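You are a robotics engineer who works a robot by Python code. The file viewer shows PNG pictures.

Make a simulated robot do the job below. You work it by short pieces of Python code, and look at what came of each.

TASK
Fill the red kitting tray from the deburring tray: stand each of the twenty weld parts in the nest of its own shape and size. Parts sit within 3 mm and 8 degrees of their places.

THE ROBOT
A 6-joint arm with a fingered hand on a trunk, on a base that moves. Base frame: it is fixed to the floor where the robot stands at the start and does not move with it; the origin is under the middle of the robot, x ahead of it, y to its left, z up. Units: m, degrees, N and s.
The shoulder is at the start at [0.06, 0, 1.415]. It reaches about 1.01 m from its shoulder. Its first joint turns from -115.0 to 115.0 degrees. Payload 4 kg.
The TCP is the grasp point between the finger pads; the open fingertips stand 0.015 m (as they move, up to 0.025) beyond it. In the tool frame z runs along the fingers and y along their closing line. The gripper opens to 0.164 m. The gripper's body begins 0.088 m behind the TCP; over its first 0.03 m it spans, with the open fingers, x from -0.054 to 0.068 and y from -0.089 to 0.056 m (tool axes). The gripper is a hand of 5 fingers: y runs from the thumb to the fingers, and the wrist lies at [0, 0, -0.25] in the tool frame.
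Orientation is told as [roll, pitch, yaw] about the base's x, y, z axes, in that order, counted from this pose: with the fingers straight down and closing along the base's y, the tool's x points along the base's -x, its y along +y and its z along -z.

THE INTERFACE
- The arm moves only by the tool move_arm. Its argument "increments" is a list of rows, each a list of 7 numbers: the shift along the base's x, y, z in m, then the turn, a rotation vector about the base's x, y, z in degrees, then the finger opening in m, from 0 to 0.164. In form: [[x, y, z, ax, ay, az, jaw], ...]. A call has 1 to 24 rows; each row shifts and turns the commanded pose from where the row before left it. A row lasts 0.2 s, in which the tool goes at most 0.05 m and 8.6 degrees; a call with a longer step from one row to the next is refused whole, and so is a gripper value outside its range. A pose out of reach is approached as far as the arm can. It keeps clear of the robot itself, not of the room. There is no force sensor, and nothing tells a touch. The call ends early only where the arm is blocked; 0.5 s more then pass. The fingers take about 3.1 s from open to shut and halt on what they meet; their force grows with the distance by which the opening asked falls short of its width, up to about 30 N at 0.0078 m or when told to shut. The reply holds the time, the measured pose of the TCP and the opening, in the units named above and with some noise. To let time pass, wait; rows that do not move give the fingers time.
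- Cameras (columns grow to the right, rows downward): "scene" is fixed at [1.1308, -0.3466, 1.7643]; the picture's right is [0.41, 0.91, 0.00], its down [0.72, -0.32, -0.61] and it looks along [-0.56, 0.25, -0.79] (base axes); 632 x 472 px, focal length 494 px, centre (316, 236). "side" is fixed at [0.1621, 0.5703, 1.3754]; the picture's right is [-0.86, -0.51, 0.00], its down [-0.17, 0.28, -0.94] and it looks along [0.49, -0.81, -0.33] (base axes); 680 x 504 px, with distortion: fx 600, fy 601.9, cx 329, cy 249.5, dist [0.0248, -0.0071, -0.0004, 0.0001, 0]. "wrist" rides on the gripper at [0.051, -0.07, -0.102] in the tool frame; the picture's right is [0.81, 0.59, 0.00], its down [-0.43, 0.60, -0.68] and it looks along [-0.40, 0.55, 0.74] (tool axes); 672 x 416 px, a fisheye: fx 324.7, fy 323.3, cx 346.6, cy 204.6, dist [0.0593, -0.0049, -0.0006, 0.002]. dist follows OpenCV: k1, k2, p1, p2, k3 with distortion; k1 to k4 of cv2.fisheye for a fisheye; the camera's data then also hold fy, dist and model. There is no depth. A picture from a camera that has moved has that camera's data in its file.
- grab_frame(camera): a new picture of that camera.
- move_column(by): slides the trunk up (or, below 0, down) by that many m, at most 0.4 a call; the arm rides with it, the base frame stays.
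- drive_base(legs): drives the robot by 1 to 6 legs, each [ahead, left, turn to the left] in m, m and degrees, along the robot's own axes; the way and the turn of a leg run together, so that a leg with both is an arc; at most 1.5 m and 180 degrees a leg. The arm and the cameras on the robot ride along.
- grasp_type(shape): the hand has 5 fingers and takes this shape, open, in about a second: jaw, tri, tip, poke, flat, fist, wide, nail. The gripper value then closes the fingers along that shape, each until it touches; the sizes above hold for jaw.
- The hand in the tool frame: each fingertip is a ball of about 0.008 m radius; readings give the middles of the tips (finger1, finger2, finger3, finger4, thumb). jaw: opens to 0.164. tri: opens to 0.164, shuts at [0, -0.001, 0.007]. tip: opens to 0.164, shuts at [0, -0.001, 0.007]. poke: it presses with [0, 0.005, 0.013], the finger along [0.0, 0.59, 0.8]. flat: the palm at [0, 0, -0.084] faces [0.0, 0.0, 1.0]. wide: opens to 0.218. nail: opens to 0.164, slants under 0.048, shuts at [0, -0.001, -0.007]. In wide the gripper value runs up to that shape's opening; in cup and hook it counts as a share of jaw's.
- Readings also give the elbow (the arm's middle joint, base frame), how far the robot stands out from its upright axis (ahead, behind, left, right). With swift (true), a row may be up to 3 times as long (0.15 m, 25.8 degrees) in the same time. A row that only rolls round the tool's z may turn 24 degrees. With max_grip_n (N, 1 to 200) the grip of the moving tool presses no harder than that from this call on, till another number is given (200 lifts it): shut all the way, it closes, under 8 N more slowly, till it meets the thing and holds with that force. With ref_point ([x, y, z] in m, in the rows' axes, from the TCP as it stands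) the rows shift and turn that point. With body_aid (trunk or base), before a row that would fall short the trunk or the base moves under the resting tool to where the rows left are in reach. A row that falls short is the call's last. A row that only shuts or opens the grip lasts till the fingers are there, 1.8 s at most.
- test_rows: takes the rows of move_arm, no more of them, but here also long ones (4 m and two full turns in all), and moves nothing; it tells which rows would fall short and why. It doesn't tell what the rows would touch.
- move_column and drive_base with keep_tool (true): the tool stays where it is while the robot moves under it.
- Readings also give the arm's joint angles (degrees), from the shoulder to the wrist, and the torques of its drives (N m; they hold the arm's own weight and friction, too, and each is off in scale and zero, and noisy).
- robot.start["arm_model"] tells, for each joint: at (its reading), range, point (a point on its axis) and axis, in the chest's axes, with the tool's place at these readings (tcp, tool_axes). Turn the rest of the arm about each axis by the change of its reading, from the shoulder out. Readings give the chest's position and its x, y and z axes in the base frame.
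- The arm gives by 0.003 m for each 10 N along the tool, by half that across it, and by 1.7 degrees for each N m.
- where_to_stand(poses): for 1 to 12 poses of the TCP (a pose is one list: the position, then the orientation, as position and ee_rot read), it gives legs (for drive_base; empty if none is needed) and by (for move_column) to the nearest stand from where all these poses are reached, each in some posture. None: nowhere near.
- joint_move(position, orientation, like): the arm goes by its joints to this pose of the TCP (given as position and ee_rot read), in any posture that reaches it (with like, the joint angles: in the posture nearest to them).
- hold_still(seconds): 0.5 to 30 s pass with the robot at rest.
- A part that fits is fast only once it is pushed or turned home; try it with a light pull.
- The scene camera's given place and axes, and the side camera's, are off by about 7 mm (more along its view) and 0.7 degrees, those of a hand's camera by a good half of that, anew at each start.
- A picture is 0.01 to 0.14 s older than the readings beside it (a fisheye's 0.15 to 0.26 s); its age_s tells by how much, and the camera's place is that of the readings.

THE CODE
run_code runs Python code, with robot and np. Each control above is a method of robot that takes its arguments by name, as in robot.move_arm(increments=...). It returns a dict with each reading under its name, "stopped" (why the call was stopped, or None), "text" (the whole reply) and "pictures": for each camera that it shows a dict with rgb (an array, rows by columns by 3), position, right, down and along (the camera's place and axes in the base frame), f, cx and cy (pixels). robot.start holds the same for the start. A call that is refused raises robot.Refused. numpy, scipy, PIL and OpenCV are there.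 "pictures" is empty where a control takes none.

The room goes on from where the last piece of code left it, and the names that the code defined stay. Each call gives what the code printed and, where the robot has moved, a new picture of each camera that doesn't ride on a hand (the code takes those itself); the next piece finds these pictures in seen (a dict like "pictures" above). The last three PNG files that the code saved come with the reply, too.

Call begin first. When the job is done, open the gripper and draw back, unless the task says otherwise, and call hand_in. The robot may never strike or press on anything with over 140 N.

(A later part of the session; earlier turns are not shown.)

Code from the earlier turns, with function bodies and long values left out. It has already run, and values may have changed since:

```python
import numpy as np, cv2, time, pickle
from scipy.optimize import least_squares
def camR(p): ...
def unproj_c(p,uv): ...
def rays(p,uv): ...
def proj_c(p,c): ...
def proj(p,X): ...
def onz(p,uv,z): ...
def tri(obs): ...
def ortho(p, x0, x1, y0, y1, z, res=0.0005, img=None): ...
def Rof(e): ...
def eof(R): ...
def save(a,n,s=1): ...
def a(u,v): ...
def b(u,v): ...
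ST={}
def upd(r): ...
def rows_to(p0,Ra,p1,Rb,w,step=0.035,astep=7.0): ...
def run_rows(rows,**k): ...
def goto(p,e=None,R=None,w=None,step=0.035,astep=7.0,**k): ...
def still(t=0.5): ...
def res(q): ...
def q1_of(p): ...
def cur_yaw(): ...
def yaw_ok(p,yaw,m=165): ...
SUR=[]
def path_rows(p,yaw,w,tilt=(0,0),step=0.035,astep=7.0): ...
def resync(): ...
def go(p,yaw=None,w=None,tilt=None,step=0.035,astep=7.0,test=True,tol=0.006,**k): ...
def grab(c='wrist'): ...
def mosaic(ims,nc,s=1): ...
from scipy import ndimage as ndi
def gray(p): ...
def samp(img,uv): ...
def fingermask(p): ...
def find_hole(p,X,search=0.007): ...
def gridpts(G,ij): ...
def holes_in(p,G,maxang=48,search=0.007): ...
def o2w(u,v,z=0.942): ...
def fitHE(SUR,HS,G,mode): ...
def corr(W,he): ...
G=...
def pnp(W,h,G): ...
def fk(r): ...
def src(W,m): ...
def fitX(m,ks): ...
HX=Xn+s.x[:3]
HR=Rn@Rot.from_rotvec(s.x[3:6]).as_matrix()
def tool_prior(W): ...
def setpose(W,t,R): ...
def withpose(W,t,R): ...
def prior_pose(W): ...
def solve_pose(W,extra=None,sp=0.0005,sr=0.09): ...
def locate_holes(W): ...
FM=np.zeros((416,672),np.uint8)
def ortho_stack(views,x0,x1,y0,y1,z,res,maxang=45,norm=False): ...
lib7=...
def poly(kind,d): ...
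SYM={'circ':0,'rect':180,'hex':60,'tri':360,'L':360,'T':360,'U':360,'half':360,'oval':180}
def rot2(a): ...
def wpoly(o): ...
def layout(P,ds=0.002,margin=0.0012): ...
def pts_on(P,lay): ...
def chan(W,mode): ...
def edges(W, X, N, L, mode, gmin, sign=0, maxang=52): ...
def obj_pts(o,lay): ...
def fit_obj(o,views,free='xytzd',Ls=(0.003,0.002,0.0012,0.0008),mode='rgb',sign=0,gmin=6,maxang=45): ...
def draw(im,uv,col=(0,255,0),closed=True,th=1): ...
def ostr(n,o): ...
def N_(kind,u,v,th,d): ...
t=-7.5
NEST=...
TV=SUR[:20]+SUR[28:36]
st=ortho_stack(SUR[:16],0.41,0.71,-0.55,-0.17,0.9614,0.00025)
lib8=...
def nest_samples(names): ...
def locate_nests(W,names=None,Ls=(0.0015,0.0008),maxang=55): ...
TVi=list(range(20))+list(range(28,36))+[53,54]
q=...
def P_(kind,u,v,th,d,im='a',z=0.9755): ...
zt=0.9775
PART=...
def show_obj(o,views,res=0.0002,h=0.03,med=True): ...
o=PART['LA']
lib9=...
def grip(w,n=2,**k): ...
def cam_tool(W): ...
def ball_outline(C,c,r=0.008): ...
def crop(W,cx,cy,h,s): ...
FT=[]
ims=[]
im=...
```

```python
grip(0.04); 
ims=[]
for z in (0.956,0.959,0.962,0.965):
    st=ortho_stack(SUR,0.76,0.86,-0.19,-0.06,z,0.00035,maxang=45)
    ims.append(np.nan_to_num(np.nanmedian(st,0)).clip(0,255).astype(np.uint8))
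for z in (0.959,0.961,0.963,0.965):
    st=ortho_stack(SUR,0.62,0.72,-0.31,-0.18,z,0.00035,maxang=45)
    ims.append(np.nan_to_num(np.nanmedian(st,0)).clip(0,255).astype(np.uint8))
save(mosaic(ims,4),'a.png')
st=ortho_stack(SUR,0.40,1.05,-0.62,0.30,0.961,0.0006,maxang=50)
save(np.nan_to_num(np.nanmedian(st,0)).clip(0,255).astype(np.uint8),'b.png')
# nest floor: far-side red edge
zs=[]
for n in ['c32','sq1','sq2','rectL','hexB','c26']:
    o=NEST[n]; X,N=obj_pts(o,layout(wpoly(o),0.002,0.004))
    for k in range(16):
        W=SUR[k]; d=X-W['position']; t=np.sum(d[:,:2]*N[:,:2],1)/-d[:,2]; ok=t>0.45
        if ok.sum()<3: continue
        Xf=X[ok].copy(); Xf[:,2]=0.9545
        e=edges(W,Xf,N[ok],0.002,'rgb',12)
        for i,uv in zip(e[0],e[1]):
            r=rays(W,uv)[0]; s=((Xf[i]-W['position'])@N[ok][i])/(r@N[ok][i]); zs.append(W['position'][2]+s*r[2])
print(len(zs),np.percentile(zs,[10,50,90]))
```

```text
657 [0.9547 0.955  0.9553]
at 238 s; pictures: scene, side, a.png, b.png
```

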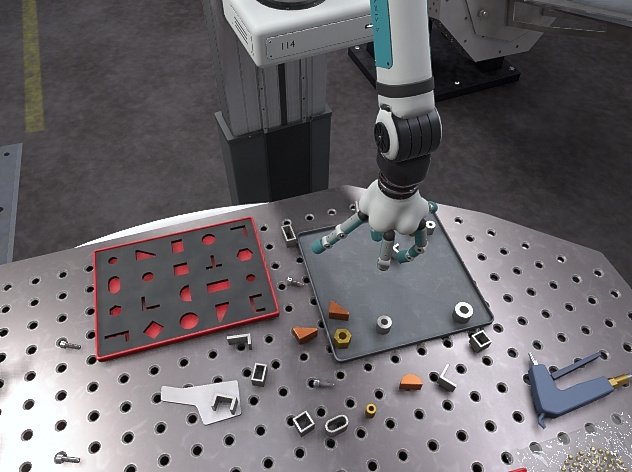

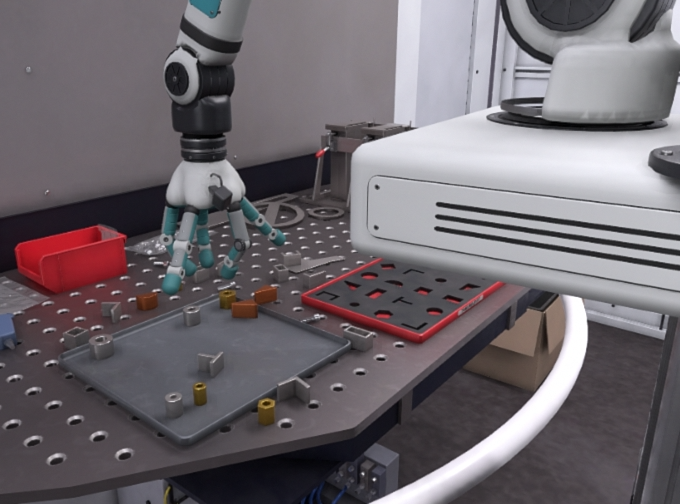

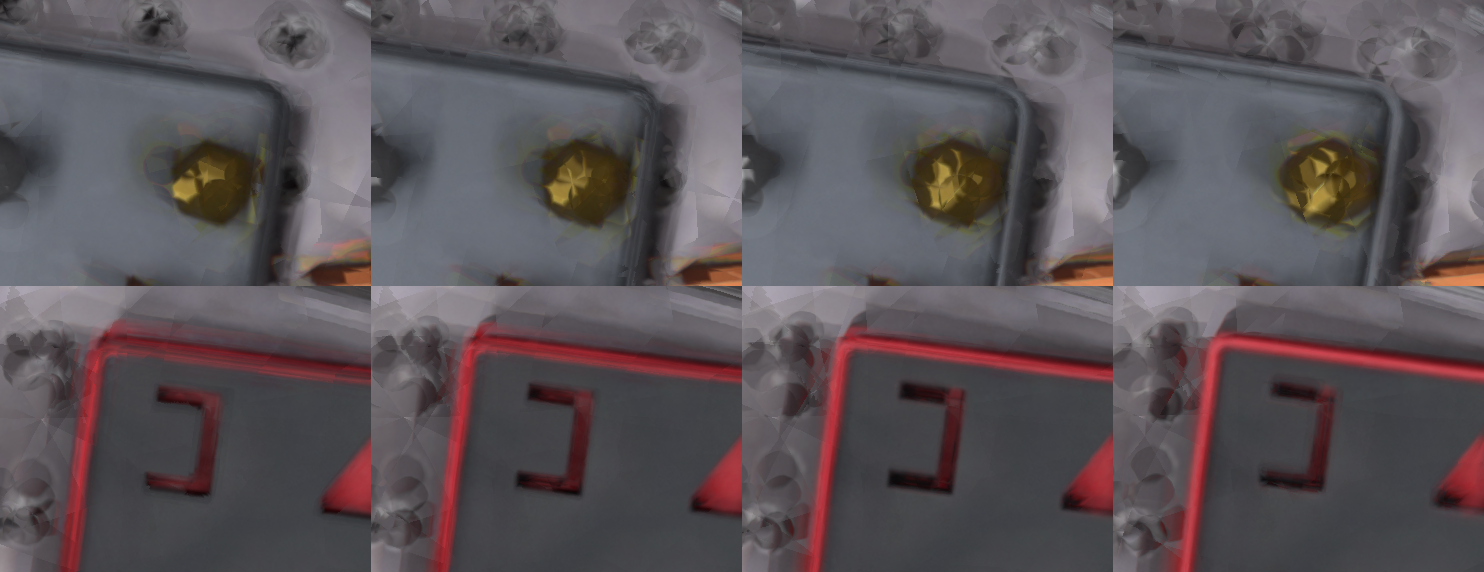

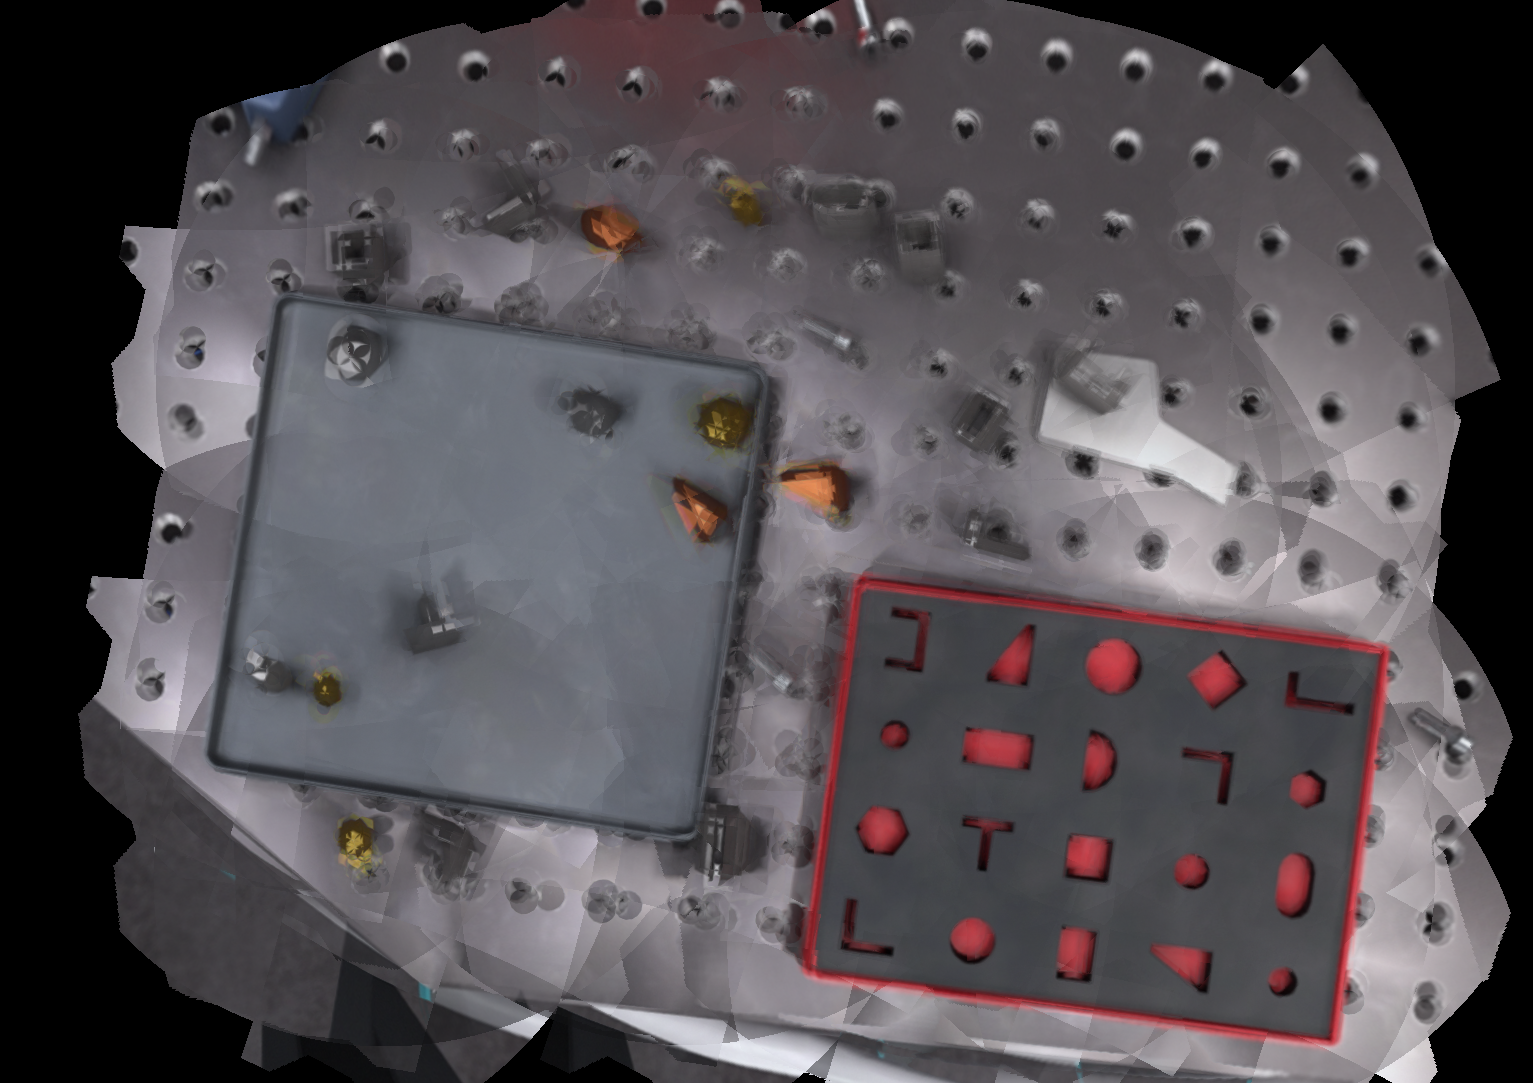

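```python
lib10=r'''
ZFOAM=0.9621; ZFLOOR=0.955; HP=0.024; TIPZ=0.0065
NOM={'sqA':(25,25),'sqB':(25,25),'LA':(30,30,5),'LB':(30,30,5),'half':(35.6,17.8),'brassA':(16,),'brassB':(16,),'oval':(37.8,20),'c32':(32,),'c26':(26,),'c20':(20,),'hexB':(27,),'hexS':(19,),
 'triA':(36,24,4,4),'triB':(36,24,4,4),'rectS':(30,20),'rectL':(40,20),'U':(22,36,5),'Lun':(40,20,5),'T':(30,30,5)}
def sdf(P,Q):
    Q=np.atleast_2d(Q); A=P; B=np.roll(P,-1,0); E=B-A; D=Q[:,None]-A[None]
    t=np.clip((D*E).sum(2)/(E*E).sum(1),0,1); d=np.linalg.norm(D-t[...,None]*E,axis=2).min(1)
    c=((A[None,:,1]>Q[:,None,1])!=(B[None,:,1]>Q[:,None,1]))&(Q[:,None,0]<A[None,:,0]+(Q[:,None,1]-A[None,:,1])*E[None,:,0]/np.where(abs(E[None,:,1])<1e-12,1e-12,E[None,:,1]))
    return np.where(c.sum(1)%2==1,-d,d)
# seen from above, at hand yaw psi the thumb lies in direction psi-90 and the two fingers in psi+54, psi+126
FANG=np.array([-90,54,126.])
def tips_xy(c,psi,r):
    a=np.radians(psi+FANG); return np.array(c)+r*np.c_[np.cos(a),np.sin(a)]
def solve_grasp(P,psi,c0,r0):
    f=lambda q:np.r_[sdf(P,tips_xy(q[:2]*1e-3,psi,q[2]*1e-3))*1e3-8,(q[:2]-c0)*0.003]
    s=least_squares(f,np.r_[c0,r0]); return s.x[:2]*1e-3,s.x[2]*1e-3,abs(s.fun[:3]).max()
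def o2(u,v): return np.array([1.05-v*0.0006,0.30-u*0.0006])
def wall(a,b,t=0.005):
    d=(b-a)/np.linalg.norm(b-a); n=np.array([-d[1],d[0]]); return np.array([a,b,b+n*t,a+n*t])
def ring(C,z):
    C=np.array(C); 
    if np.cross(C[1]-C[0],C[2]-C[1])<0: C=C[::-1]
    return [(wall(C[i],C[(i+1)%4]),z) for i in range(4)]
FIXED=[('grey',)+w for w in ring([o2(278,291),o2(770,366),o2(699,840),o2(206,767)],0.966)]+[('red',)+w for w in ring([o2(858,575),o2(1390,646),o2(1338,1045),o2(804,974)],0.966)]
FIXED+=[('bolt',wall(o2(790,325),o2(850,360),0.014),0.963),('bolt',wall(o2(745,660),o2(785,700),0.014),0.963),('bolt',wall(o2(1405,725),o2(1465,768),0.016),0.963),
 ('gun',np.array([o2(240,170),o2(330,130),o2(400,0),o2(300,-200),o2(-100,-200),o2(-100,130)]),0.99),('bin',np.array([[1.045,0.06],[1.045,-0.22],[1.3,-0.22],[1.3,0.06]]),1.04)]
def hand_spheres(c,psi,r,ztip):
    a=np.radians(psi+FANG); D=np.c_[np.cos(a),np.sin(a)]; S=[]
    for d in D:
        for k,(dr,dz) in enumerate([(0,0),(0.008,0.006),(0.017,0.013),(0.03,0.024)]): S.append(np.r_[c+d*(r+dr),ztip+dz,0.008 if k==0 else 0.009,0])
    for sx in (-1,1):
        for rr,dz in [(0.117,0.0135),(0.108,0.026),(0.095,0.045)]:
            v=np.array([sx*0.951,-0.309])*rr; S.append(np.r_[c+rot2(psi)@v,ztip+dz,0.008 if dz<0.02 else 0.01,1])
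    return np.array(S)
def clearance(S,obs):
    best=[(1,''),(1,'')]
    for nm,P,z in obs:
        dh=np.maximum(sdf(P,S[:,:2]),0); dv=np.maximum(S[:,2]-z,0); d=np.hypot(dh,dv)-S[:,3]
        for g in (0,1):
            m=d[S[:,4]==g].min()
            if m<best[g][0]: best[g]=(m,nm)
    return best
def obstacles(skip): return FIXED+[(n,wpoly(o),o['z']) for n,o in PART.items() if n!=skip]
def npoly(n): return poly(PART[n]['kind'],NOM[n])
'''
open('lib10.py','w').write(lib10); exec(lib10)
# check convention
R=Rof([0,0,30]); print(R@[0,-1,0],R@[0.588,0.809,0],tips_xy([0,0],30,1))
GR={}
def addg(n,psi,c0=(0,0),r0=20):
    c,r,e=solve_grasp(npoly(n),psi,np.array(c0,float),r0); GR.setdefault(n,[]).append(dict(psi=psi,c=c,r=r)); return c,r,e
for n,o in PART.items():
    k=o['kind']
    if k=='circ': L=[(p,) for p in range(0,360,10)]
    if k=='rect': L=[(p,) for p in ((0,90,180,270) if n[:2]=='sq' else (0,180))]
    if k=='oval': L=[(0,),(180,)]
    if k=='hex': L=[(p,) for p in range(30,390,60)]
    if k=='tri': L=[(135,(-3,0),16)]
    if k=='half': L=[(-90,(0,0),18)]
    if k=='L': L=[(135,(-NOM[n][0]/2+4,-NOM[n][1]/2+4),12.4)]
    if k=='T': L=[(90,(-2,0),25)]
    if k=='U': L=[(90,(-9,0),11.6)]
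    for a in L: c,r,e=addg(n,*a)
    print(n,a[0],np.round(c*1000,1),round(r*1000,1),round(e,3))
def show_grasp(n,g):
    im=np.full((240,240,3),255,np.uint8); T=lambda P:np.c_[120+P[:,0]*3000,120-P[:,1]*3000]
    draw(im,T(npoly(n)),(0,0,0)); t=np.arange(24)*np.pi/12
    for i,p in enumerate(tips_xy(g['c'],g['psi'],g['r'])): draw(im,T(p+0.008*np.c_[np.cos(t),np.sin(t)]),(255,0,0) if i==0 else (0,0,255))
    cv2.putText(im,n,(5,15),0,0.5,(0,0,0)); return im
save(mosaic([show_grasp(n,GR[n][0]) for n in PART],5),'a.png')
```

```text
[ 0.5   -0.866  0.   ] [-0.9137  0.4066  0.    ] [[ 0.5    -0.866 ]
 [ 0.1045  0.9945]
 [-0.9135  0.4067]]
sqA 270 [ 2.1 -0. ] 22.6 0.0
LA 135 [-10.8 -10.8] 12.4 0.0
half -90 [ 0.6 -0. ] 17.5 0.0
brassA 350 [ 0. -0.] 16.0 0.0
oval 180 [-0.  -1.7] 19.7 0.0
sqB 270 [ 2.1 -0. ] 22.6 0.0
c32 350 [ 0. -0.] 24.0 0.0
c26 350 [ 0. -0.] 21.0 0.0
hexB 330 [-0.5 -0.9] 22.5 0.0
triA 135 [-2.5  1.5] 17.8 0.0
triB 135 [-2.5  1.5] 17.8 0.0
rectS 180 [ 0.  -1.9] 19.9 0.0
U 90 [-9.6  0. ] 11.6 0.0
Lun 135 [-15.8  -5.8] 12.4 0.0
T 90 [-2.4  0. ] 25.4 0.0
c20 350 [ 0. -0.] 18.0 0.0
brassB 350 [ 0. -0.] 16.0 0.0
hexS 330 [-0.4 -0.6] 18.2 0.0
LB 135 [-10.8 -10.8] 12.4 0.0
rectL 180 [ 0.  -1.9] 19.9 0.0
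at 238 s; pictures: a.png
```

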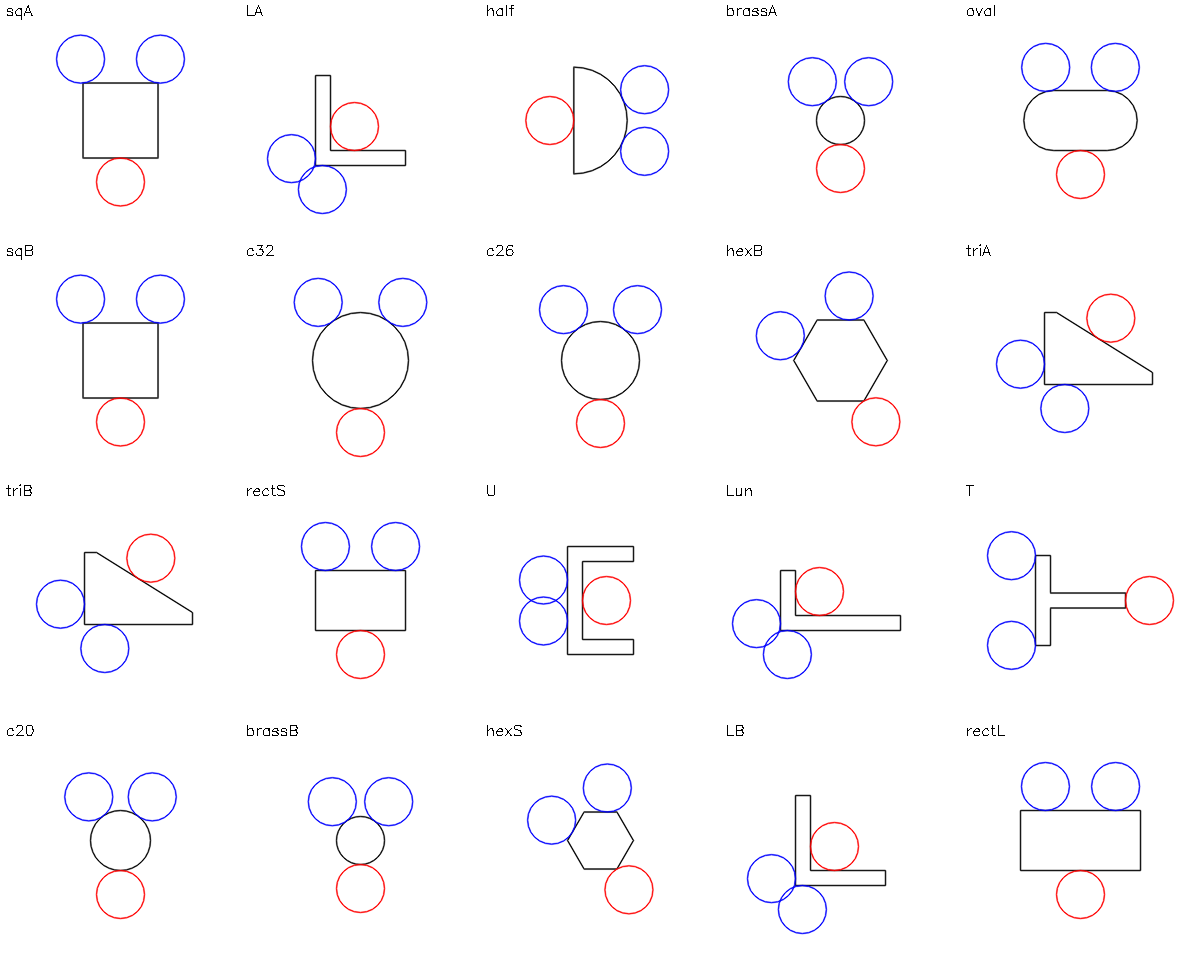

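```python
lib11=r'''
def yaw_opts(p,y,m=160):
    return [y+k for k in (-720,-360,0,360) if yaw_ok(p,y+k,m)]
def plans(n,nn,h=0.0055,op=0.004):
    o=PART[n]; N=NEST[nn]; obs=obstacles(n); out=[]; sym=SYM[o['kind']]
    if n[:2]=='sq': sym=90
    pk=[]
    for gi,g in enumerate(GR[n]):
        c=o['xy']+rot2(o['th'])@g['c']; y=o['th']+g['psi']; yo=yaw_opts(c,y)
        if not yo: continue
        cl=clearance(hand_spheres(c,y,g['r']+op,o['z']-h),obs)
        for k in (range(0,360,sym) if sym else range(0,360,20)):
            th=N['th']+k; c2=N['xy']+rot2(th)@g['c']; y2=th+g['psi']; yo2=yaw_opts(c2,y2)
            if not yo2: continue
            if sym==0 and abs(yo2[0]-yo[0])>25: continue
            cl2=clearance(hand_spheres(c2,y2,g['r']+0.003,ZFLOOR+HP-h),obs)
            out.append(dict(n=n,nn=nn,gi=gi,yaw=yo[0],yaw2=yo2[0],th2=th,cl=cl,cl2=cl2,h=h,op=op))
    def score(p): return min(p['cl'][0][0],0.005)+min(p['cl2'][0][0],0.005)+min(p['cl'][1][0],0.008)*0.7+min(p['cl2'][1][0],0.008)*0.7-1e-5*abs(p['yaw']-p['yaw2'])*0.2-1e-5*0.3*abs(p['yaw2']+150)
    out.sort(key=score,reverse=True); return out
def pstr(p): return '%-6s->%-6s g%d yaw %6.1f -> %6.1f pick: '%(p['n'],p['nn'],p['gi'],p['yaw'],p['yaw2'])+' '.join('%.1f(%s)'%(a*1e3,b) for a,b in p['cl'])+' place: '+' '.join('%.1f(%s)'%(a*1e3,b) for a,b in p['cl2'])
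def hand_mask(W):
    a=cv2.GaussianBlur(W['rgb'],(0,0),1.0).astype(np.float32); R_,G_,B_=a[...,0],a[...,1],a[...,2]
    m=((G_-R_)>0.22*G_+2)&((B_-R_)>0.2*B_)&(B_<1.22*G_+3)
    m=cv2.morphologyEx(m.astype(np.uint8),cv2.MORPH_OPEN,np.ones((3,3),np.uint8))
    C=cam_tool(W); ft=np.array(W['r']['fingertips'])
    for i in (1,2,4): cv2.fillConvexPoly(m,np.round(ball_outline(C,ft[i],0.0075)).astype(np.int32),1)
    t=proj(C,ft[4])[0]
    cv2.fillConvexPoly(m,np.round([t+(8,-28),t+(17,-5),t+(8,20),t+(-40,42),t+(-95,60),(200,416),(50,416),(60,200),t+(-150,-20),t+(-100,-45)]).astype(np.int32),1)
    for i,dv,wd in ((2,(0,1),22),(1,(0.70,0.72),23)):
        t=proj(C,ft[i])[0]; cv2.line(m,tuple(np.round(t+np.array(dv)*25).astype(int).tolist()),tuple(np.round(t+np.array(dv)*250).astype(int).tolist()),1,2*wd)
    cv2.fillPoly(m,[np.array([(672,0),(530,0),(520,60),(520,120),(480,230),(455,330),(440,380),(440,416),(672,416)])],1); m[398:]=1
    m=cv2.dilate(m,cv2.getStructuringElement(cv2.MORPH_ELLIPSE,(5,5))); W['mask']=m; return m
def look(wait=0.6,nests=False):
    if wait: still(wait)
    W=grab(); hand_mask(W); prior_pose(W)
    W['holes']=[h for h in holes_in(W,G,52,0.003) if W['mask'][int(round(h[1][1])),int(round(h[1][0]))]==0]
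    solve_pose(W); return W
def tyaw(W):
    y=eof(W['TR'])[2]; return y+360*np.round((W['ce'][2]-y)/360)
'''
open('lib11.py','w').write(lib11); exec(lib11)
pl=plans('c26','c26'); [print(pstr(p)) for p in pl[:5]]
p=pl[0]; n=p['n']; o=PART[n]; g=GR[n][p['gi']]
c=o['xy']+rot2(o['th'])@g['c']; zg=o['z']-p['h']+TIPZ; wo=2*(g['r']+p['op']-0.0078)
go([*c,1.05],p['yaw'],w=wo); go([*c,zg+0.02],step=0.015)
W=look(); o2_=fit_obj(o,[W],free='xyt',Ls=(0.002,0.001),maxang=55)
print(len(W['holes']),W['TP']-ST['cp'],eof(W['TR']),ostr(n,o2_),o2_['xy']-o['xy'])
im=W['rgb'].copy(); im[W['mask']>0]//=2
V=dict(W); V['rgb']=im; im,T=crop(V,340,200,190,3); draw(im,T(proj(W,np.c_[wpoly(o2_),np.full(len(wpoly(o2_)),o['z'])]))); save(im,'a.png')
```

```text
c26   ->c26    g21 yaw -150.0 -> -150.0 pick: 5.7(grey) 19.9(grey) place: 7.2(red) 13.0(red)
c26   ->c26    g20 yaw -160.0 -> -160.0 pick: 6.8(grey) 15.2(LA) place: 10.2(red) 14.8(red)
c26   ->c26    g22 yaw -140.0 -> -140.0 pick: 5.2(grey) 12.0(grey) place: 5.1(red) 14.9(red)
c26   ->c26    g23 yaw -130.0 -> -150.0 pick: 5.2(grey) 11.9(c32) place: 7.2(red) 13.0(red)
c26   ->c26    g20 yaw -160.0 -> -140.0 pick: 6.8(grey) 15.2(LA) place: 5.1(red) 14.9(red)
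2 [-0.0005 -0.      0.0013] [   0.089     0.1325 -149.7912] c26     [ 0.8014 -0.0559] th     0.0 z 0.9779 d [25.56] n 29/1 rms 0.24 [ 0.     -0.0002]
at 242 s; pictures: scene, side, a.png
```

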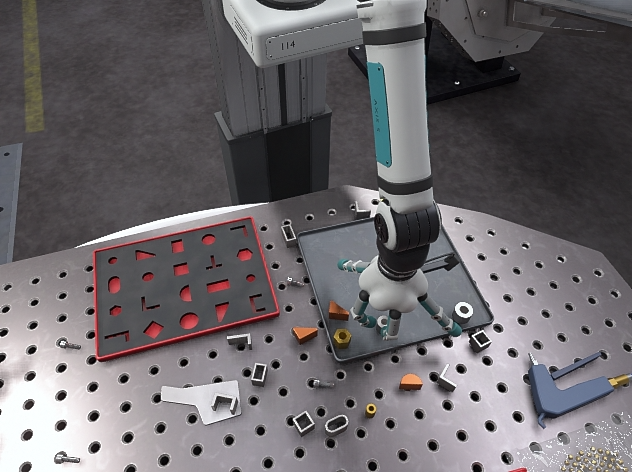

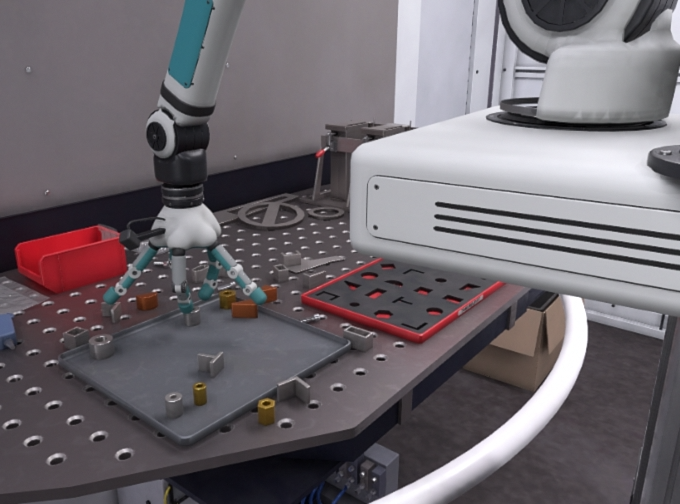

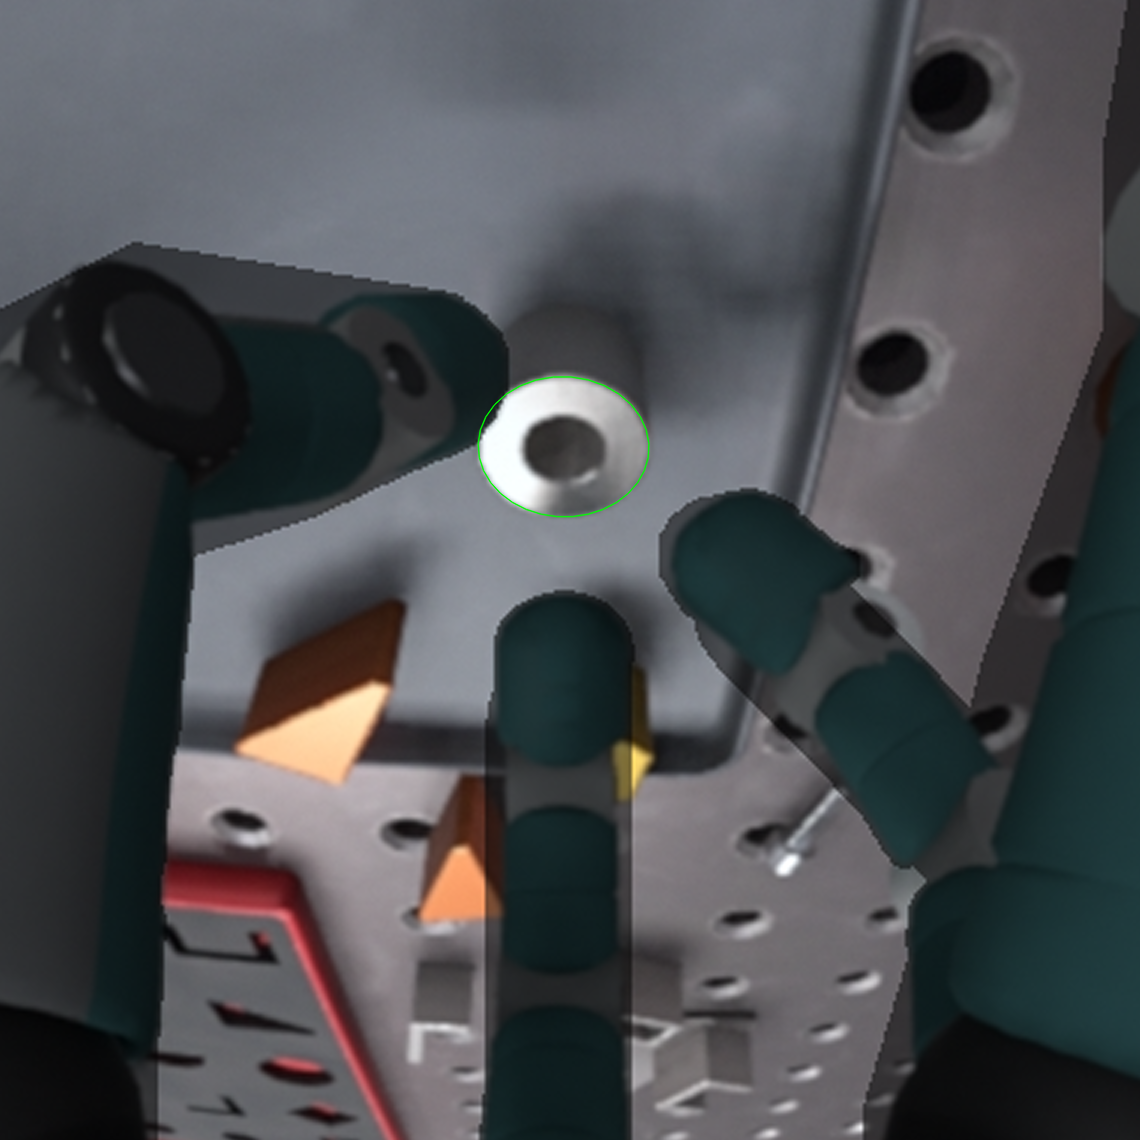

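```python
def view(W,objs=(),h=80,s=3,cx=342,cy=175):
    im,T=crop(W,cx,cy,h,s)
    for o in objs:
        P=wpoly(o); draw(im,T(proj(W,np.c_[P,np.full(len(P),o['z'])])))
    return im
err=W['TP']-ST['cp']; tgt=np.r_[o2_['xy'],zg]
go(tgt-err,step=0.01)
Wa=look(); oa=fit_obj(o,[Wa],free='xyt',Ls=(0.002,0.001),maxang=55); print('down',(Wa['TP']-tgt)*1e3,eof(Wa['TR']),(oa['xy']-Wa['TP'][:2])*1e3,ST['r']['fingertips'])
grip(0.021,3,max_grip_n=8)
Wb=look(); ob=fit_obj(o,[Wb],free='xyt',Ls=(0.002,0.001),maxang=55); print('shut',ST['w'],(Wb['TP']-tgt)*1e3,eof(Wb['TR']),(ob['xy']-Wb['TP'][:2])*1e3,ST['r']['fingertips'])
go(ST['cp']+[0,0,0.03],step=0.008)
Wc=look(); oc=dict(ob); oc['z']=ob['z']+Wc['TP'][2]-Wb['TP'][2]; oc=fit_obj(oc,[Wc],free='xyt',Ls=(0.002,0.001),maxang=55); print('lift',ST['w'],(Wc['TP']-tgt)*1e3,eof(Wc['TR']),(oc['xy']-Wc['TP'][:2])*1e3,ST['r']['fingertips'])
save(mosaic([view(Wa,[oa]),view(Wb,[ob]),view(Wc,[oc]),view(Wa),view(Wb),view(Wc)],3),'a.png')
```

```text
down [-0.5985  0.0547  0.0564] [   0.1424    0.1189 -149.7125] [ 0.5502 -0.1503] [[0.1099, -0.0358, -0.0088], [0.0137, 0.0199, 0.0077], [-0.0152, 0.0202, 0.0051], [-0.1135, -0.0368, -0.011], [-0.0003, -0.0256, 0.0072]]
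shut 0.0231 [-0.8087  0.1167 -0.1486] [   0.1435    0.121  -149.7139] [ 0.6794 -0.6035] [[0.0978, -0.0321, 0.0023], [0.0113, 0.0161, 0.0065], [-0.0108, 0.0151, 0.0061], [-0.0949, -0.0322, 0.0032], [-0.0004, -0.018, 0.0054]]
lift 0.0235 [ 0.2771 -0.1529 29.3901] [   0.0956    0.12   -149.7269] [ 0.4119 -0.7895] [[0.0978, -0.0321, 0.0004], [0.0113, 0.0161, 0.0065], [-0.0108, 0.0151, 0.0061], [-0.0898, -0.0288, 0.0041], [-0.0004, -0.018, 0.0054]]
at 248 s; pictures: scene, side, a.png
```

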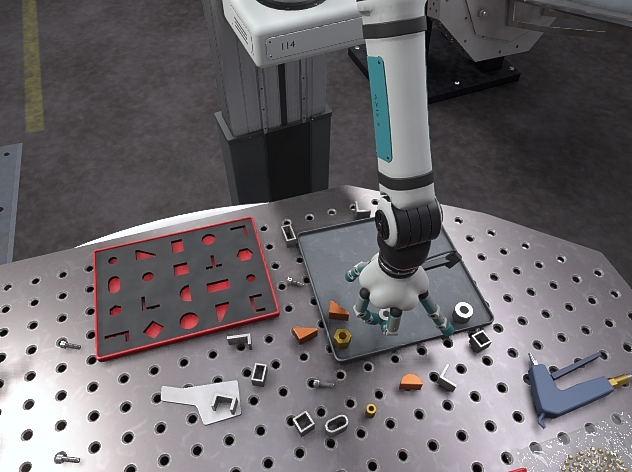

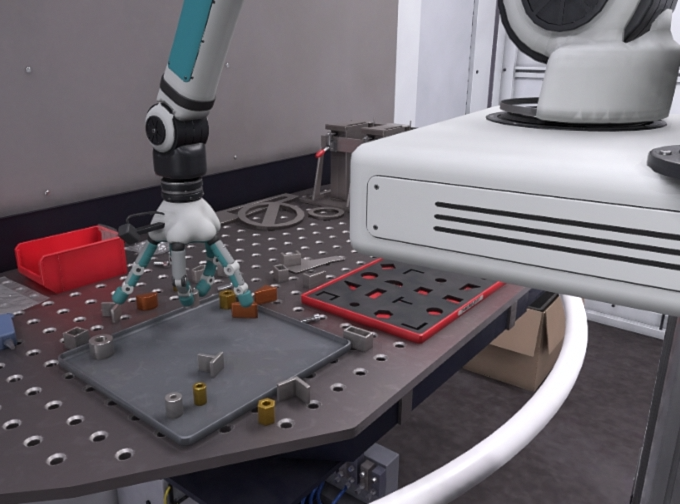

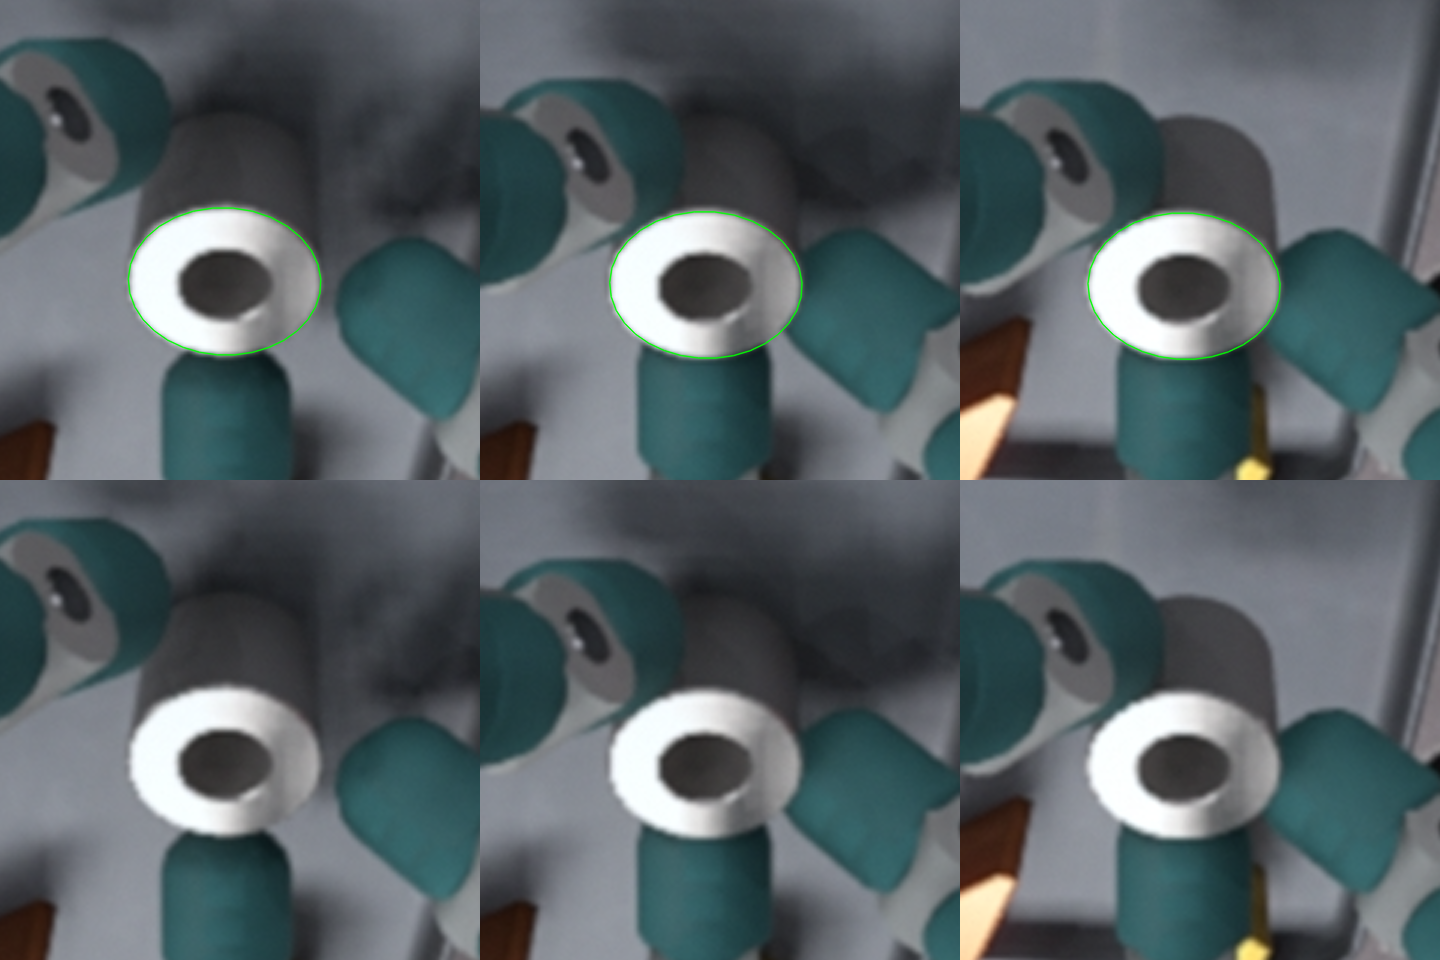

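```python
go(ST['cp']-[0,0,0.028],step=0.008)
def ftp(t): print(t,ST['w'],np.round(np.array(ST['r']['fingertips'])*1000,1).tolist())
ftp('down')
still(3); ftp('3s'); still(3); ftp('6s')
ims=[]
for F,w in [(5,0.021),(3,0.021),(2,0.021),(3,0.024),(5,0.0245),(8,0.0245)]:
    grip(w,3,max_grip_n=F); W=look(1.0); ftp((F,w)); ims.append(W['rgb'])
save(mosaic(ims,2),'a.png')
```

```text
down 0.0236 [[97.8, -32.1, 0.4], [11.2, 14.7, 6.2], [-10.8, 15.1, 6.1], [-89.2, -29.4, 4.9], [-0.4, -18.0, 5.4]]
3s 0.0236 [[97.8, -32.1, 0.4], [11.2, 14.7, 6.2], [-11.1, 14.9, 5.1], [-89.2, -29.4, 4.9], [-0.1, -19.3, 5.5]]
6s 0.0236 [[97.8, -32.1, 0.4], [11.2, 14.7, 6.2], [-10.8, 14.8, 6.1], [-89.2, -29.4, 4.9], [-0.1, -18.4, 6.4]]
(5, 0.021) 0.0231 [[98.1, -32.2, 1.5], [11.2, 15.7, 6.9], [-10.5, 16.4, 6.2], [-91.8, -29.5, 3.2], [-0.1, -18.4, 6.4]]
(3, 0.021) 0.0239 [[104.9, -33.3, -3.2], [10.8, 15.7, 5.9], [-11.8, 15.8, 5.4], [-99.8, -32.8, -1.4], [0.4, -19.0, 6.1]]
(2, 0.021) 0.0242 [[105.5, -34.0, -3.7], [12.4, 16.0, 7.1], [-11.8, 15.8, 5.4], [-103.7, -33.3, -3.6], [0.4, -19.0, 6.1]]
(3, 0.024) 0.0252 [[104.7, -33.8, -4.0], [12.4, 16.0, 7.1], [-12.4, 16.5, 6.7], [-105.6, -33.8, -4.7], [-0.3, -19.1, 6.5]]
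(5, 0.0245) 0.0232 [[104.7, -33.8, -4.0], [11.9, 14.7, 6.4], [-12.4, 16.1, 7.0], [-105.6, -33.8, -4.7], [-0.3, -19.1, 6.5]]
(8, 0.0245) 0.0244 [[104.7, -33.8, -4.0], [11.9, 14.7, 6.4], [-10.5, 16.1, 6.6], [-105.6, -33.8, -4.7], [-0.3, -19.1, 6.5]]
at 267 s; pictures: scene, side, a.png
```

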